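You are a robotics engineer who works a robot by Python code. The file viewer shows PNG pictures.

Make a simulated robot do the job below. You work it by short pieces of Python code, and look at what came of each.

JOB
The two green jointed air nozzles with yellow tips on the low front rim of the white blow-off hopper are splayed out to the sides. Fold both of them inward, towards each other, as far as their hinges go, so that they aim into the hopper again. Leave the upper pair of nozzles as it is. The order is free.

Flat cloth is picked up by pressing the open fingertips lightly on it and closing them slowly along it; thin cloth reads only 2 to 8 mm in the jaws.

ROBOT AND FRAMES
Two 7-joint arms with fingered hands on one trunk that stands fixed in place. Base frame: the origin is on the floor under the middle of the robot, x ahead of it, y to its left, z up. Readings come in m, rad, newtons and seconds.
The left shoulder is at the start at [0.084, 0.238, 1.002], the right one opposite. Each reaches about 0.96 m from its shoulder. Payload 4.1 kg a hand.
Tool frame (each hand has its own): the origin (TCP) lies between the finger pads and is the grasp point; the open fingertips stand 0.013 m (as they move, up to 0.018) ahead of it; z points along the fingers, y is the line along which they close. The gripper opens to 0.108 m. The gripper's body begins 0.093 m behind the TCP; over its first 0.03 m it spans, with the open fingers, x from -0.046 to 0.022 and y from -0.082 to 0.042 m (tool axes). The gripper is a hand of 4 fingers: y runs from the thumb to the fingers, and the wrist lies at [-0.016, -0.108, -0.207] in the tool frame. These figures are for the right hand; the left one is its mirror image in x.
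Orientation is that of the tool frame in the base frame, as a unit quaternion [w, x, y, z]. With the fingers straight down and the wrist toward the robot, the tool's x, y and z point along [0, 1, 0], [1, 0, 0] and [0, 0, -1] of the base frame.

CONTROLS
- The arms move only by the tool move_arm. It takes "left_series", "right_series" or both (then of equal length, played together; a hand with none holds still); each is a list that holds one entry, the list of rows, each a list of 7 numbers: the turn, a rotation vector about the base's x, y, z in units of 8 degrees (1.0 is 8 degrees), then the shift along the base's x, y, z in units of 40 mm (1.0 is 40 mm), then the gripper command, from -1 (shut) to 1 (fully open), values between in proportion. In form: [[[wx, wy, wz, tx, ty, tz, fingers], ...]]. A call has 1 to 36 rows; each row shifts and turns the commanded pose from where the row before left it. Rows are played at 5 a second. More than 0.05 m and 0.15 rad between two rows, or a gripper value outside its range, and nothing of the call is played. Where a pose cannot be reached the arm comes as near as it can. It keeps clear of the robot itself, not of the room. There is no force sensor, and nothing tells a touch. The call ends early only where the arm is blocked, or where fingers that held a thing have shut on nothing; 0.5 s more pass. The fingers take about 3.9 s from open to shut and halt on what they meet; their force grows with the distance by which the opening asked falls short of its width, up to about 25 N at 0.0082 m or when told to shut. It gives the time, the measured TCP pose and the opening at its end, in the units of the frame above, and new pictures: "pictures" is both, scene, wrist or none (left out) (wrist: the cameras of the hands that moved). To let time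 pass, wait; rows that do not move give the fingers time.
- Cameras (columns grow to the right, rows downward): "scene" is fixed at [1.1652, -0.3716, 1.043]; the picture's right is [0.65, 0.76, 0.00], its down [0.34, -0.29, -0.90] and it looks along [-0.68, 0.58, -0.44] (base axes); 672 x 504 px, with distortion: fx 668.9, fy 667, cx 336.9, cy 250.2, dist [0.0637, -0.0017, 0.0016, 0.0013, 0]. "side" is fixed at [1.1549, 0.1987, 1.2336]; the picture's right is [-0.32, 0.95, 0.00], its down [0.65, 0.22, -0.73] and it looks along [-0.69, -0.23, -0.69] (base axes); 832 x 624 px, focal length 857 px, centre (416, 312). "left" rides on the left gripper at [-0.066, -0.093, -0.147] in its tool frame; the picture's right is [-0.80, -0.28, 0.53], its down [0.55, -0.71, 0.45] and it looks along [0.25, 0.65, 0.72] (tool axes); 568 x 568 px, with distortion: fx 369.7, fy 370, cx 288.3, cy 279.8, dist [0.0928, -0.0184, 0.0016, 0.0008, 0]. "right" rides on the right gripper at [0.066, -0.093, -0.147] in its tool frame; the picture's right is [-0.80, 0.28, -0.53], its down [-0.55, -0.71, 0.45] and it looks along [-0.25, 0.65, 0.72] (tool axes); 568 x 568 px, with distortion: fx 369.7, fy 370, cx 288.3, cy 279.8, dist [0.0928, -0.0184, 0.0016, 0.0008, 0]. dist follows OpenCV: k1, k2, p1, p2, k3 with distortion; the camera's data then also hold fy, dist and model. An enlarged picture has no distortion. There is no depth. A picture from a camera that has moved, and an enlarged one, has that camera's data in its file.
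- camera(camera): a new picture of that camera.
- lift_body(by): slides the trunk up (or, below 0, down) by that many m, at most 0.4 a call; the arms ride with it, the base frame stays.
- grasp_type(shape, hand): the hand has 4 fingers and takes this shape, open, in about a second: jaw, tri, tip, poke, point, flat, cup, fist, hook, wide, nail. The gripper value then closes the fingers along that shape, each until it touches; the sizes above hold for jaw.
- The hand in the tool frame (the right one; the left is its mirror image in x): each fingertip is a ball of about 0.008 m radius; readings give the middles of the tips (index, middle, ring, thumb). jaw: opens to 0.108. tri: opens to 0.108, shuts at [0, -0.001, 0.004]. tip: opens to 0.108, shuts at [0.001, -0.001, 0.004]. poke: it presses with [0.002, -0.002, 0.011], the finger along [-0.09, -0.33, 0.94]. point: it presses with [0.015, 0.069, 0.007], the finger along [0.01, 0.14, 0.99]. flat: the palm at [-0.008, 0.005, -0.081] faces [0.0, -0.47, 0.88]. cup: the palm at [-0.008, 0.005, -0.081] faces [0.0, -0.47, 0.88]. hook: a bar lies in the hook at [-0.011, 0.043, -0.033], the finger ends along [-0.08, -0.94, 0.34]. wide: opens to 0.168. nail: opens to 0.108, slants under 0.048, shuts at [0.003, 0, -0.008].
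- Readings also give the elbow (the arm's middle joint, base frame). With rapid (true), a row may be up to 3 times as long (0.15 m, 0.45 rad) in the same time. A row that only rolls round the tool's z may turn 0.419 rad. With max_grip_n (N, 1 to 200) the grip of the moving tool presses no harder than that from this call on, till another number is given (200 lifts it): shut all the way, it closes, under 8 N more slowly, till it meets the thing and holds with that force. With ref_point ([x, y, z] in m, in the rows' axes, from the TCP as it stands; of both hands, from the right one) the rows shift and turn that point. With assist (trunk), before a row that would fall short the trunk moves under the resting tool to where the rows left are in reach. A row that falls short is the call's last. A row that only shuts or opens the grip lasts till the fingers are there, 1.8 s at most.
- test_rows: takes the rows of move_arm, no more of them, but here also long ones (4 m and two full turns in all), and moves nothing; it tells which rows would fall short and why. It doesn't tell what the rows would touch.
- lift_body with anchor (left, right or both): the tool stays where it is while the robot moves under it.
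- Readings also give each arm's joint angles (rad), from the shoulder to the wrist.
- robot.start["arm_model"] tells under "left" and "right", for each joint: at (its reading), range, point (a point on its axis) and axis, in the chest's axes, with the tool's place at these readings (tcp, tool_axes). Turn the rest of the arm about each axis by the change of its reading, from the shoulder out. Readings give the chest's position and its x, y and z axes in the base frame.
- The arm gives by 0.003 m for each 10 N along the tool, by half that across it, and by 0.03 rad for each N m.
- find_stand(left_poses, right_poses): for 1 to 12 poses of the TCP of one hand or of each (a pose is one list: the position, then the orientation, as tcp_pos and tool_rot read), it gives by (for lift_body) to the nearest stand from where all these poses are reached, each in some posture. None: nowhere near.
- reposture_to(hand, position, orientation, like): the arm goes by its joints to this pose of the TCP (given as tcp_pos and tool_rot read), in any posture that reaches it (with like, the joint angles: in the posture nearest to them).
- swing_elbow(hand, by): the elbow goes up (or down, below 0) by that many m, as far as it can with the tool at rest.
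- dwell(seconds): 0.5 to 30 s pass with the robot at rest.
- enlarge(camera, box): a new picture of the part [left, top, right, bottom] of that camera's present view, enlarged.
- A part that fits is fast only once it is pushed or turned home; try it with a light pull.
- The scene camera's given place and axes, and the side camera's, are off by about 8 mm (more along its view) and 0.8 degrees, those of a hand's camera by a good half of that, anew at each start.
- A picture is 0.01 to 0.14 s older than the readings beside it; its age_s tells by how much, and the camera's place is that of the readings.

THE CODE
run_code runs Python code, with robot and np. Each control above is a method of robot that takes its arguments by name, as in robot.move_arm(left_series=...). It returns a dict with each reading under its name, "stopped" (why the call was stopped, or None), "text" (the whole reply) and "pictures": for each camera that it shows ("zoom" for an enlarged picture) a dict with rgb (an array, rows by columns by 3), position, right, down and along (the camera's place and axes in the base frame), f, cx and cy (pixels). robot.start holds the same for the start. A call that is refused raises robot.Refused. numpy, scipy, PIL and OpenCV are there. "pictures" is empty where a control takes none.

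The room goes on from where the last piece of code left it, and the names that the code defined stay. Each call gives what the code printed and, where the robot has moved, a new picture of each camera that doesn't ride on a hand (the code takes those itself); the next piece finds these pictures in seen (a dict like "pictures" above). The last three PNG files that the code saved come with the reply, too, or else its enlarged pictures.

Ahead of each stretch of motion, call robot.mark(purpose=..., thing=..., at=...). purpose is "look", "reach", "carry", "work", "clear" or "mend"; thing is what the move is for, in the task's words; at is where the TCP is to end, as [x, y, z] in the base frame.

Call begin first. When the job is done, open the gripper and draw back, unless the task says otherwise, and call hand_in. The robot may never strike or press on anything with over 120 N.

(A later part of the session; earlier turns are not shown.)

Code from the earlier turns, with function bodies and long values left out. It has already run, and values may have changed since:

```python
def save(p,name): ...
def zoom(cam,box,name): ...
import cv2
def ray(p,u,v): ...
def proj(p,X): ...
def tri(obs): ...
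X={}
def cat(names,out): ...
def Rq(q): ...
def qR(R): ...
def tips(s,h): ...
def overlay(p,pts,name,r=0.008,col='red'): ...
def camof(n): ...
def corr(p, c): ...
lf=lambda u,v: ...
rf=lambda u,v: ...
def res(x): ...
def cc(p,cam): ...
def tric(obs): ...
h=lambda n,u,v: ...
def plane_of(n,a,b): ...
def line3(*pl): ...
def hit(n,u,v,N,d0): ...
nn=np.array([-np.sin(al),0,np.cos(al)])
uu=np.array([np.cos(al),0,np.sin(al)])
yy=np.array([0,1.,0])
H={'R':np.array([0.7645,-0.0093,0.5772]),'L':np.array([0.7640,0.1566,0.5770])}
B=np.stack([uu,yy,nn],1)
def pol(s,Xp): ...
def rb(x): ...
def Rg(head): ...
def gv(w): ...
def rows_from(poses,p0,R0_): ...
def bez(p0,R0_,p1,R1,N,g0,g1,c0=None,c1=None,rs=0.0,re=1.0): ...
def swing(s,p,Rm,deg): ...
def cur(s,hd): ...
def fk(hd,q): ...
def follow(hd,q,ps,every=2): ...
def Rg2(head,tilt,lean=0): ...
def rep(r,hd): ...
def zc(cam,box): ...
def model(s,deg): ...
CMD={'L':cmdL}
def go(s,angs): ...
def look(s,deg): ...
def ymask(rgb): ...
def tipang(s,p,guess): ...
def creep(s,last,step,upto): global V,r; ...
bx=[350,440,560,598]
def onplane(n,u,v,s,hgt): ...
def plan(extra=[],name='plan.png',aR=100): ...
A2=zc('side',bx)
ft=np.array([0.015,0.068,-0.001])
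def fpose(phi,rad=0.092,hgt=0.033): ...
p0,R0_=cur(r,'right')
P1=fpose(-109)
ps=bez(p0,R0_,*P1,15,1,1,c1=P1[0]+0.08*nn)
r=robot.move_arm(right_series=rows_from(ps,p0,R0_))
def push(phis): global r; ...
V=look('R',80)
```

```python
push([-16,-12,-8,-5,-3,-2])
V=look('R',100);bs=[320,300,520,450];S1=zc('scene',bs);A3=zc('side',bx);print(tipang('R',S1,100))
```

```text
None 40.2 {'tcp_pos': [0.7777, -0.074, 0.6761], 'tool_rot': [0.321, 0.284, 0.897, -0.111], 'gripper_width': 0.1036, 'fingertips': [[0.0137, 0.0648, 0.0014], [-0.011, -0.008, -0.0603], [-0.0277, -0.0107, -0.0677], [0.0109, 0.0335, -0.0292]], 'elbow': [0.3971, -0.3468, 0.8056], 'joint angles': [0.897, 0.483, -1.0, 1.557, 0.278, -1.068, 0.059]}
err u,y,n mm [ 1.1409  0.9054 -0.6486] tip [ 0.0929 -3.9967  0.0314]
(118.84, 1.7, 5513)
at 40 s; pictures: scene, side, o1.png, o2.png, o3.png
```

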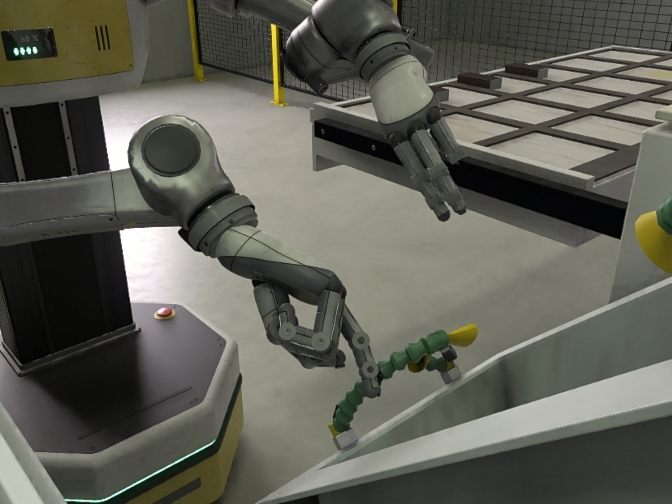

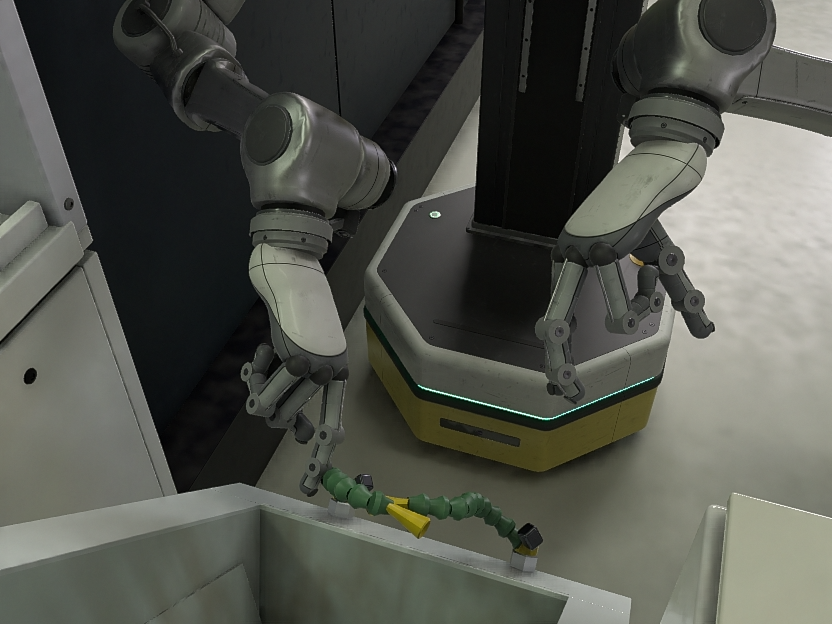

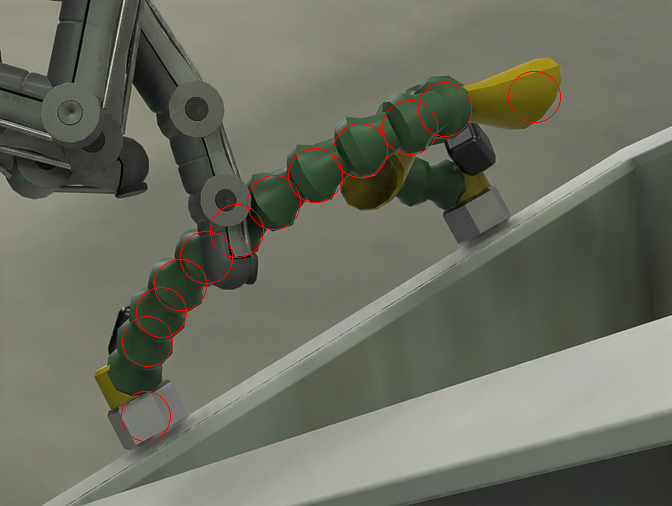

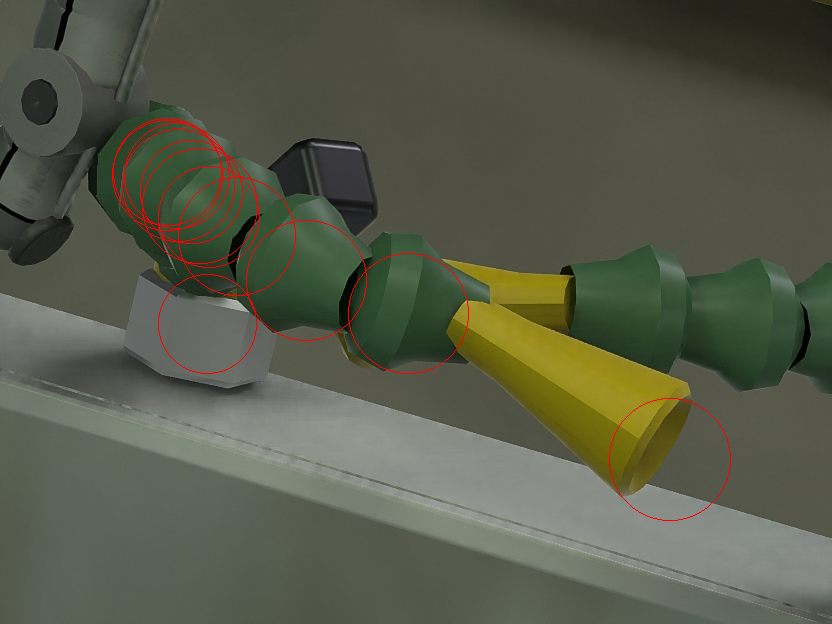

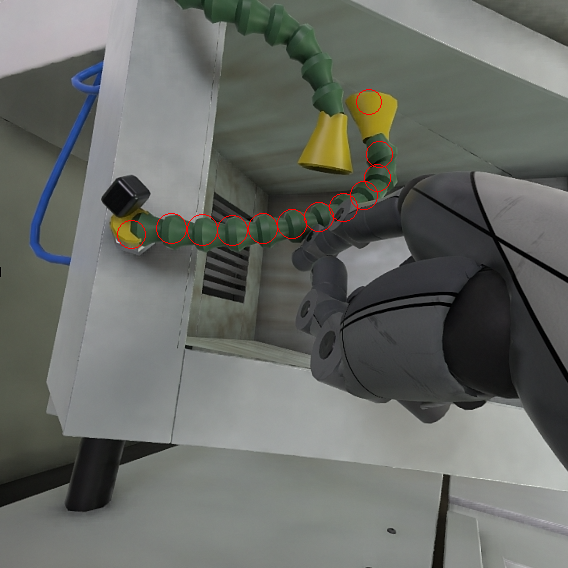

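```python
def mouth_edge(p):
    m=ymask(p['rgb']);m[:,500:]=0;m=cv2.morphologyEx(m,cv2.MORPH_OPEN,np.ones((3,3)));v,u=np.nonzero(m);return np.sort(u*0.85+v*0.52)[-150:].mean()
print(mouth_edge(A3), 'px per deg',np.linalg.norm(proj(A3,swing('R',X['Rmouth'],np.eye(3),100)[0])-proj(A3,swing('R',X['Rmouth'],np.eye(3),99)[0])))
push([-0.5,1.0]);A4=zc('side',bx);print(mouth_edge(A4));V=look('R',100)
```

```text
447.39859999999993 px per deg 13.732462663348933
None 41.2 {'tcp_pos': [0.7807, -0.0711, 0.6789], 'tool_rot': [0.327, 0.273, 0.898, -0.115], 'gripper_width': 0.1036, 'fingertips': [[0.0139, 0.0625, 0.0021], [-0.011, -0.008, -0.0603], [-0.0277, -0.0107, -0.0677], [0.0109, 0.0335, -0.0292]], 'elbow': [0.3948, -0.3459, 0.8078], 'joint angles': [0.909, 0.482, -1.009, 1.55, 0.286, -1.063, 0.038]}
err u,y,n mm [ 3.2328 -0.6177 -0.8114] tip [ 0.0944 -3.2189  0.0317]
447.36039999999997
at 41 s; pictures: scene, side, o1.png, o2.png, o3.png
```

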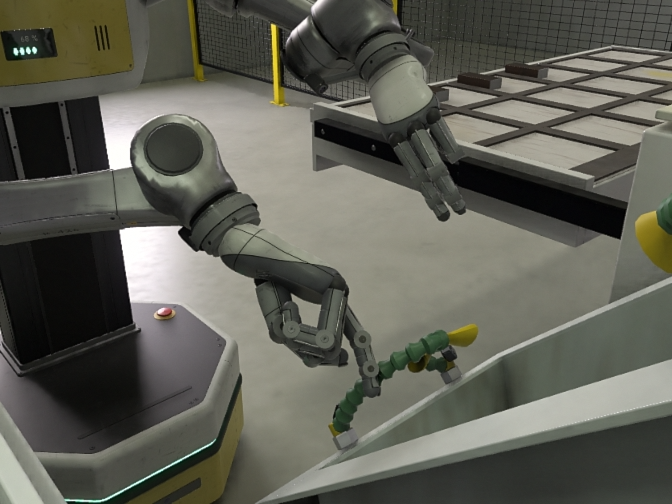

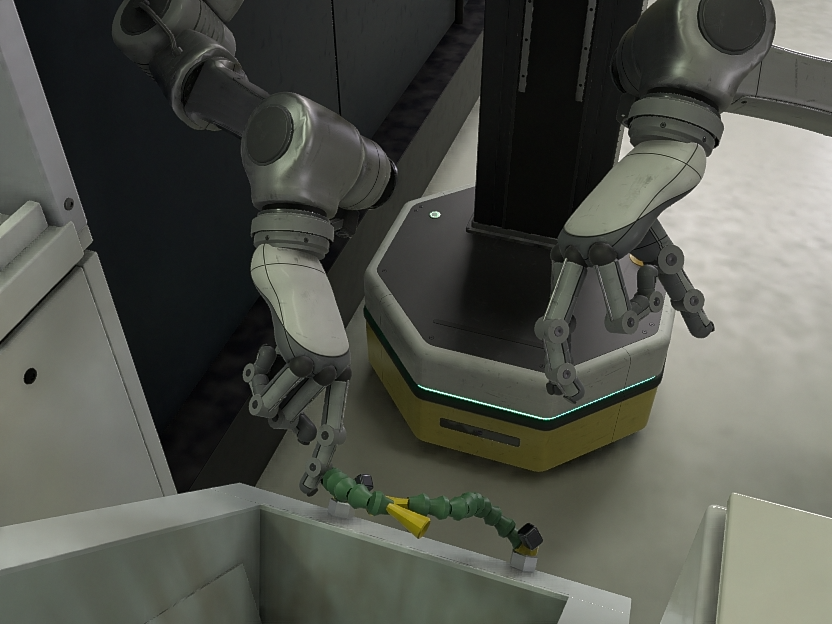

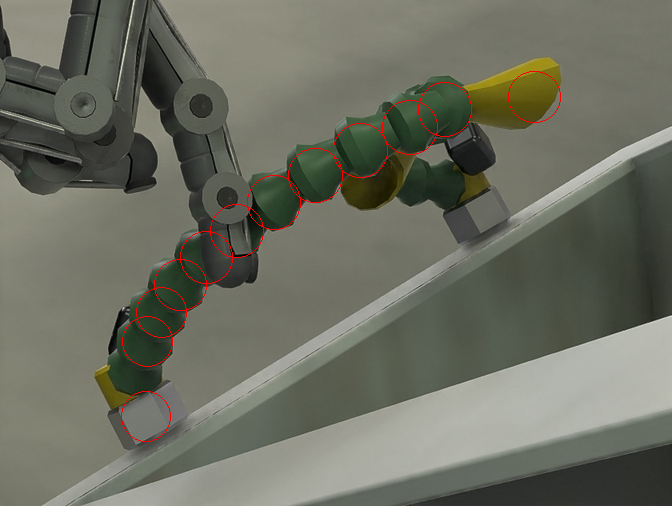

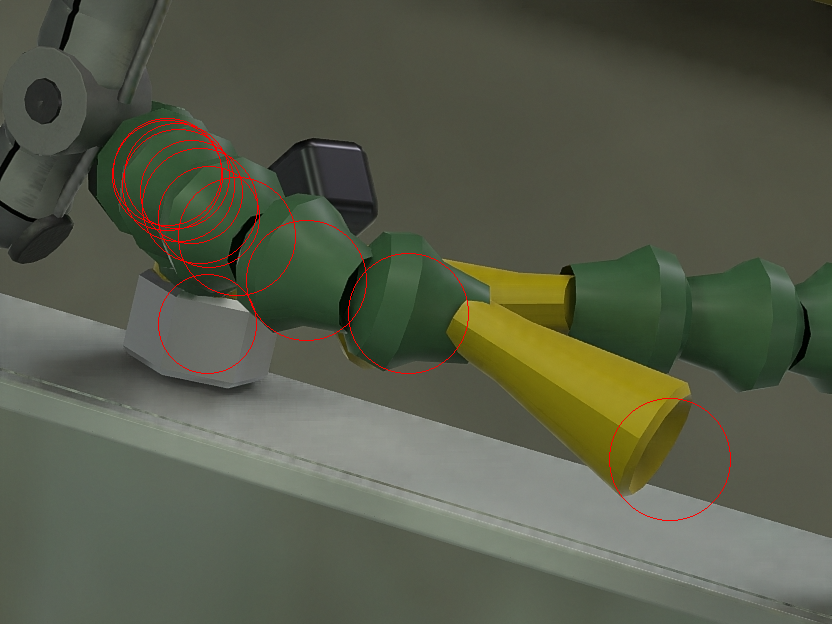

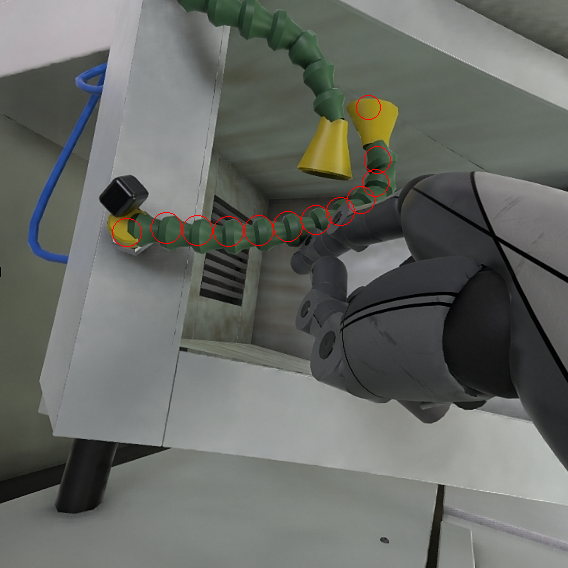

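```python
gp=zc('right',[270,70,430,230]);save(gp,'gap.png')
p0,R0_=CMD['R'];pe=np.array([0.68,-0.11,0.765]);Re=Rg2(22,32)
psb=bez(p0,R0_,pe,Re,12,1,1,c0=p0-0.04*yy+0.022*nn,c1=pe-0.05*nn,rs=0.1)
follow('right',r['right_joint angles'],psb)
for p,Rm,_ in psb:print((p+Rm@ft-H['R'])@B)
rw=rows_from(psb,p0,R0_);print(np.linalg.norm(np.array(rw[0])[:,:3],axis=1).max()*np.radians(8))
```

```text
0 [ 0.91  0.48 -1.01  1.55  0.29 -1.06  0.03] elbow [ 0.398 -0.344  0.807] wrist [ 0.618 -0.089  0.85 ]
2 [ 0.88  0.51 -0.99  1.61  0.29 -1.09  0.07] elbow [ 0.392 -0.357  0.805] wrist [ 0.61  -0.102  0.858]
4 [ 0.84  0.52 -0.91  1.7   0.26 -1.2   0.2 ] elbow [ 0.381 -0.366  0.795] wrist [ 0.593 -0.113  0.876]
6 [ 0.79  0.51 -0.82  1.81  0.23 -1.35  0.36] elbow [ 0.372 -0.368  0.783] wrist [ 0.569 -0.119  0.902]
8 [ 0.77  0.49 -0.76  1.91  0.21 -1.5   0.5 ] elbow [ 0.366 -0.362  0.773] wrist [ 0.546 -0.119  0.927]
10 [ 0.75  0.46 -0.71  1.96  0.19 -1.59  0.58] elbow [ 0.364 -0.355  0.767] wrist [ 0.532 -0.118  0.943]
[ 0.092  -0.0007  0.0343]
[ 0.0919 -0.0066  0.0385]
[ 0.0944 -0.0151  0.0455]
[ 0.0988 -0.0246  0.0556]
[ 0.1034 -0.0336  0.0691]
[ 0.1078 -0.0415  0.085 ]
[ 0.1118 -0.0482  0.1023]
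[ 0.1152 -0.0537  0.1192]
[ 0.1181 -0.0582  0.1343]
[ 0.1204 -0.0617  0.1463]
[ 0.1219 -0.0641  0.1542]
[ 0.1224 -0.065   0.157 ]
0.10693475131131391
at 41 s; pictures: gap.png
```

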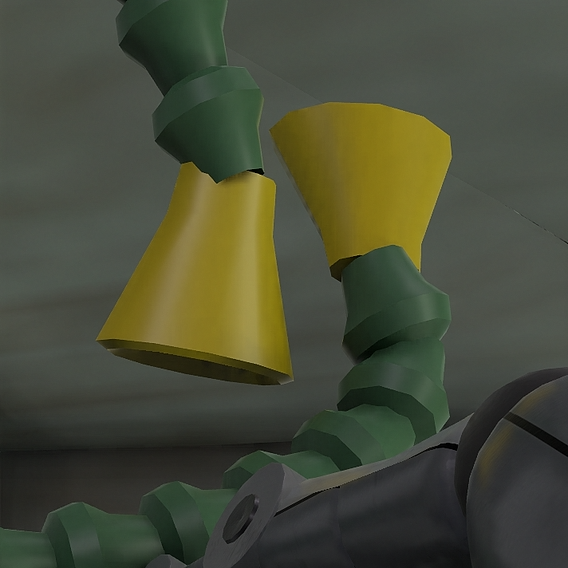

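```python
robot.mark(purpose='clear',thing='right green air nozzle',at=[float(v) for v in pe])
r=robot.move_arm(right_series=rw,pictures='wrist');rep(r,'right')
A5=zc('side',bx);print(mouth_edge(A5),mouth_edge(A4))
f=lambda p:cv2.GaussianBlur(cv2.cvtColor(p['rgb'][180:480,400:800],cv2.COLOR_RGB2GRAY),(5,5),0).astype(np.float32)
print('left shift px',cv2.phaseCorrelate(f(A2)[:,120:].copy(),f(A5)[:,120:].copy()))
save(zc('side',[290,430,560,624]),'f1.png');save(r['pictures']['right'],'f2.png');save(robot.camera(camera='left')['pictures']['left'],'f3.png')
```

```text
None 43.9 {'tcp_pos': [0.6802, -0.109, 0.7652], 'tool_rot': [0.166, 0.585, 0.794, -0.005], 'gripper_width': 0.1036, 'fingertips': [[0.0152, 0.067, -0.0003], [-0.011, -0.008, -0.0603], [-0.0273, -0.0099, -0.0674], [0.0109, 0.0335, -0.0292]], 'elbow': [0.364, -0.3572, 0.7692], 'joint angles': [0.763, 0.469, -0.717, 1.983, 0.192, -1.611, 0.609]}
447.4106 447.36039999999997
left shift px ((0.0035703515518719087, -0.00484471335772696), 1.0323627116062024)
at 44 s; pictures: scene, side, f1.png, f2.png, f3.png
```

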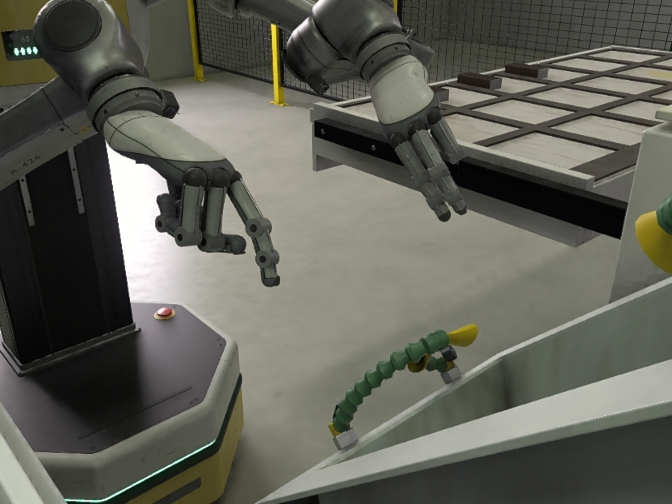

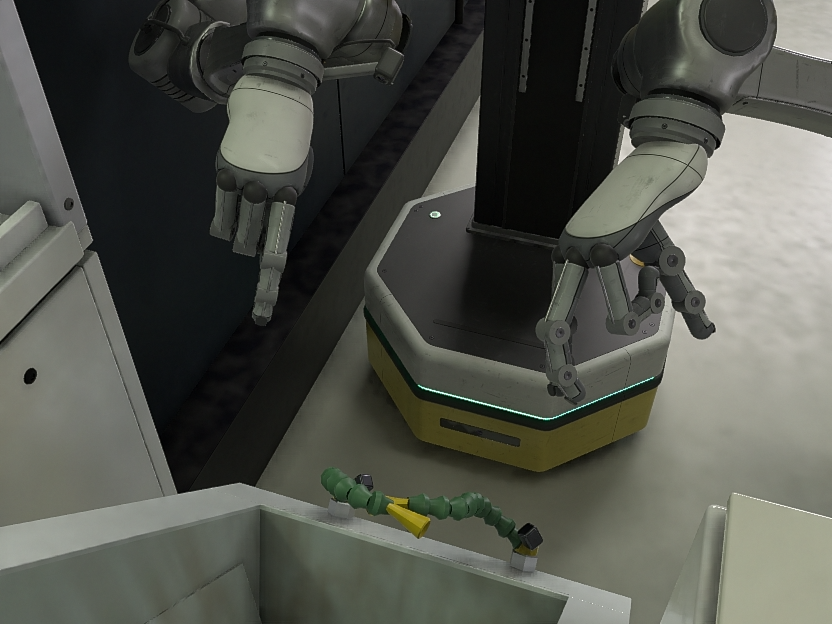

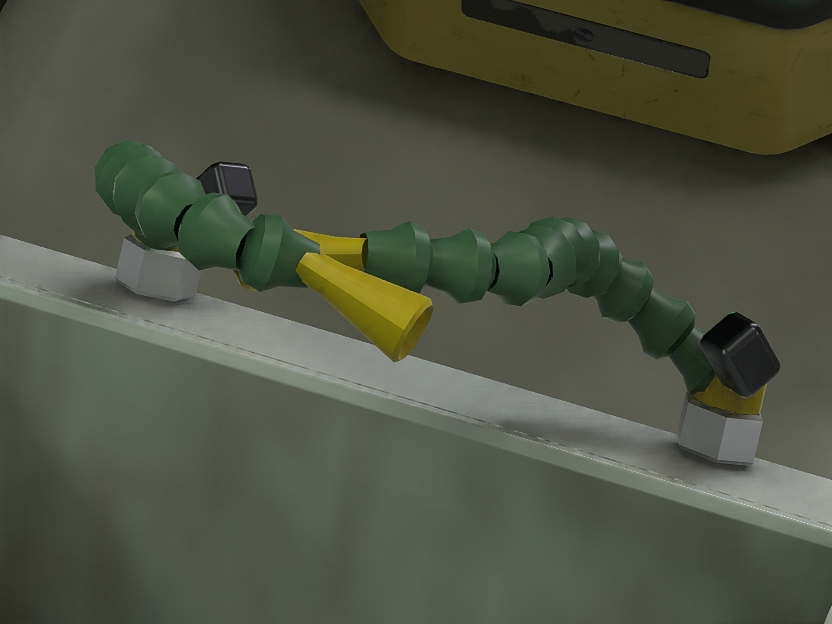

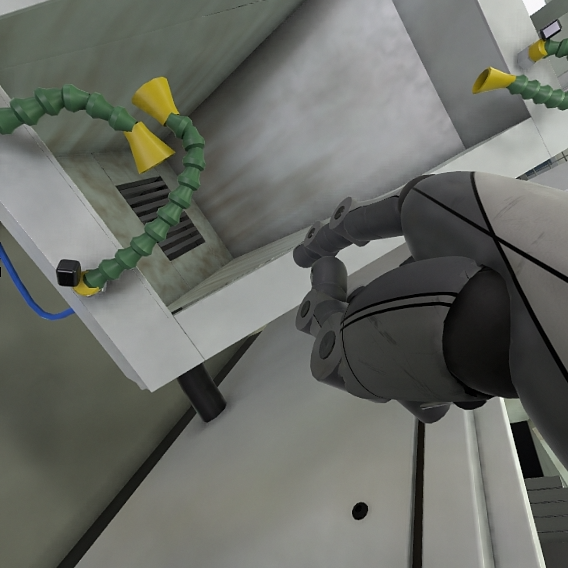

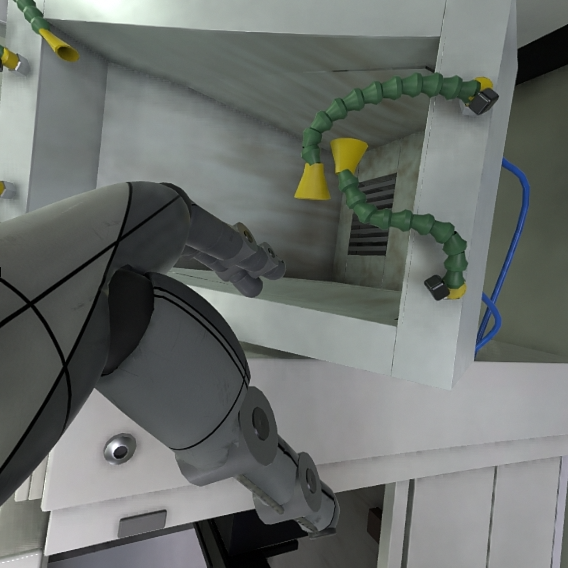

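Request:
hand_in()

```text
Handed in.
```

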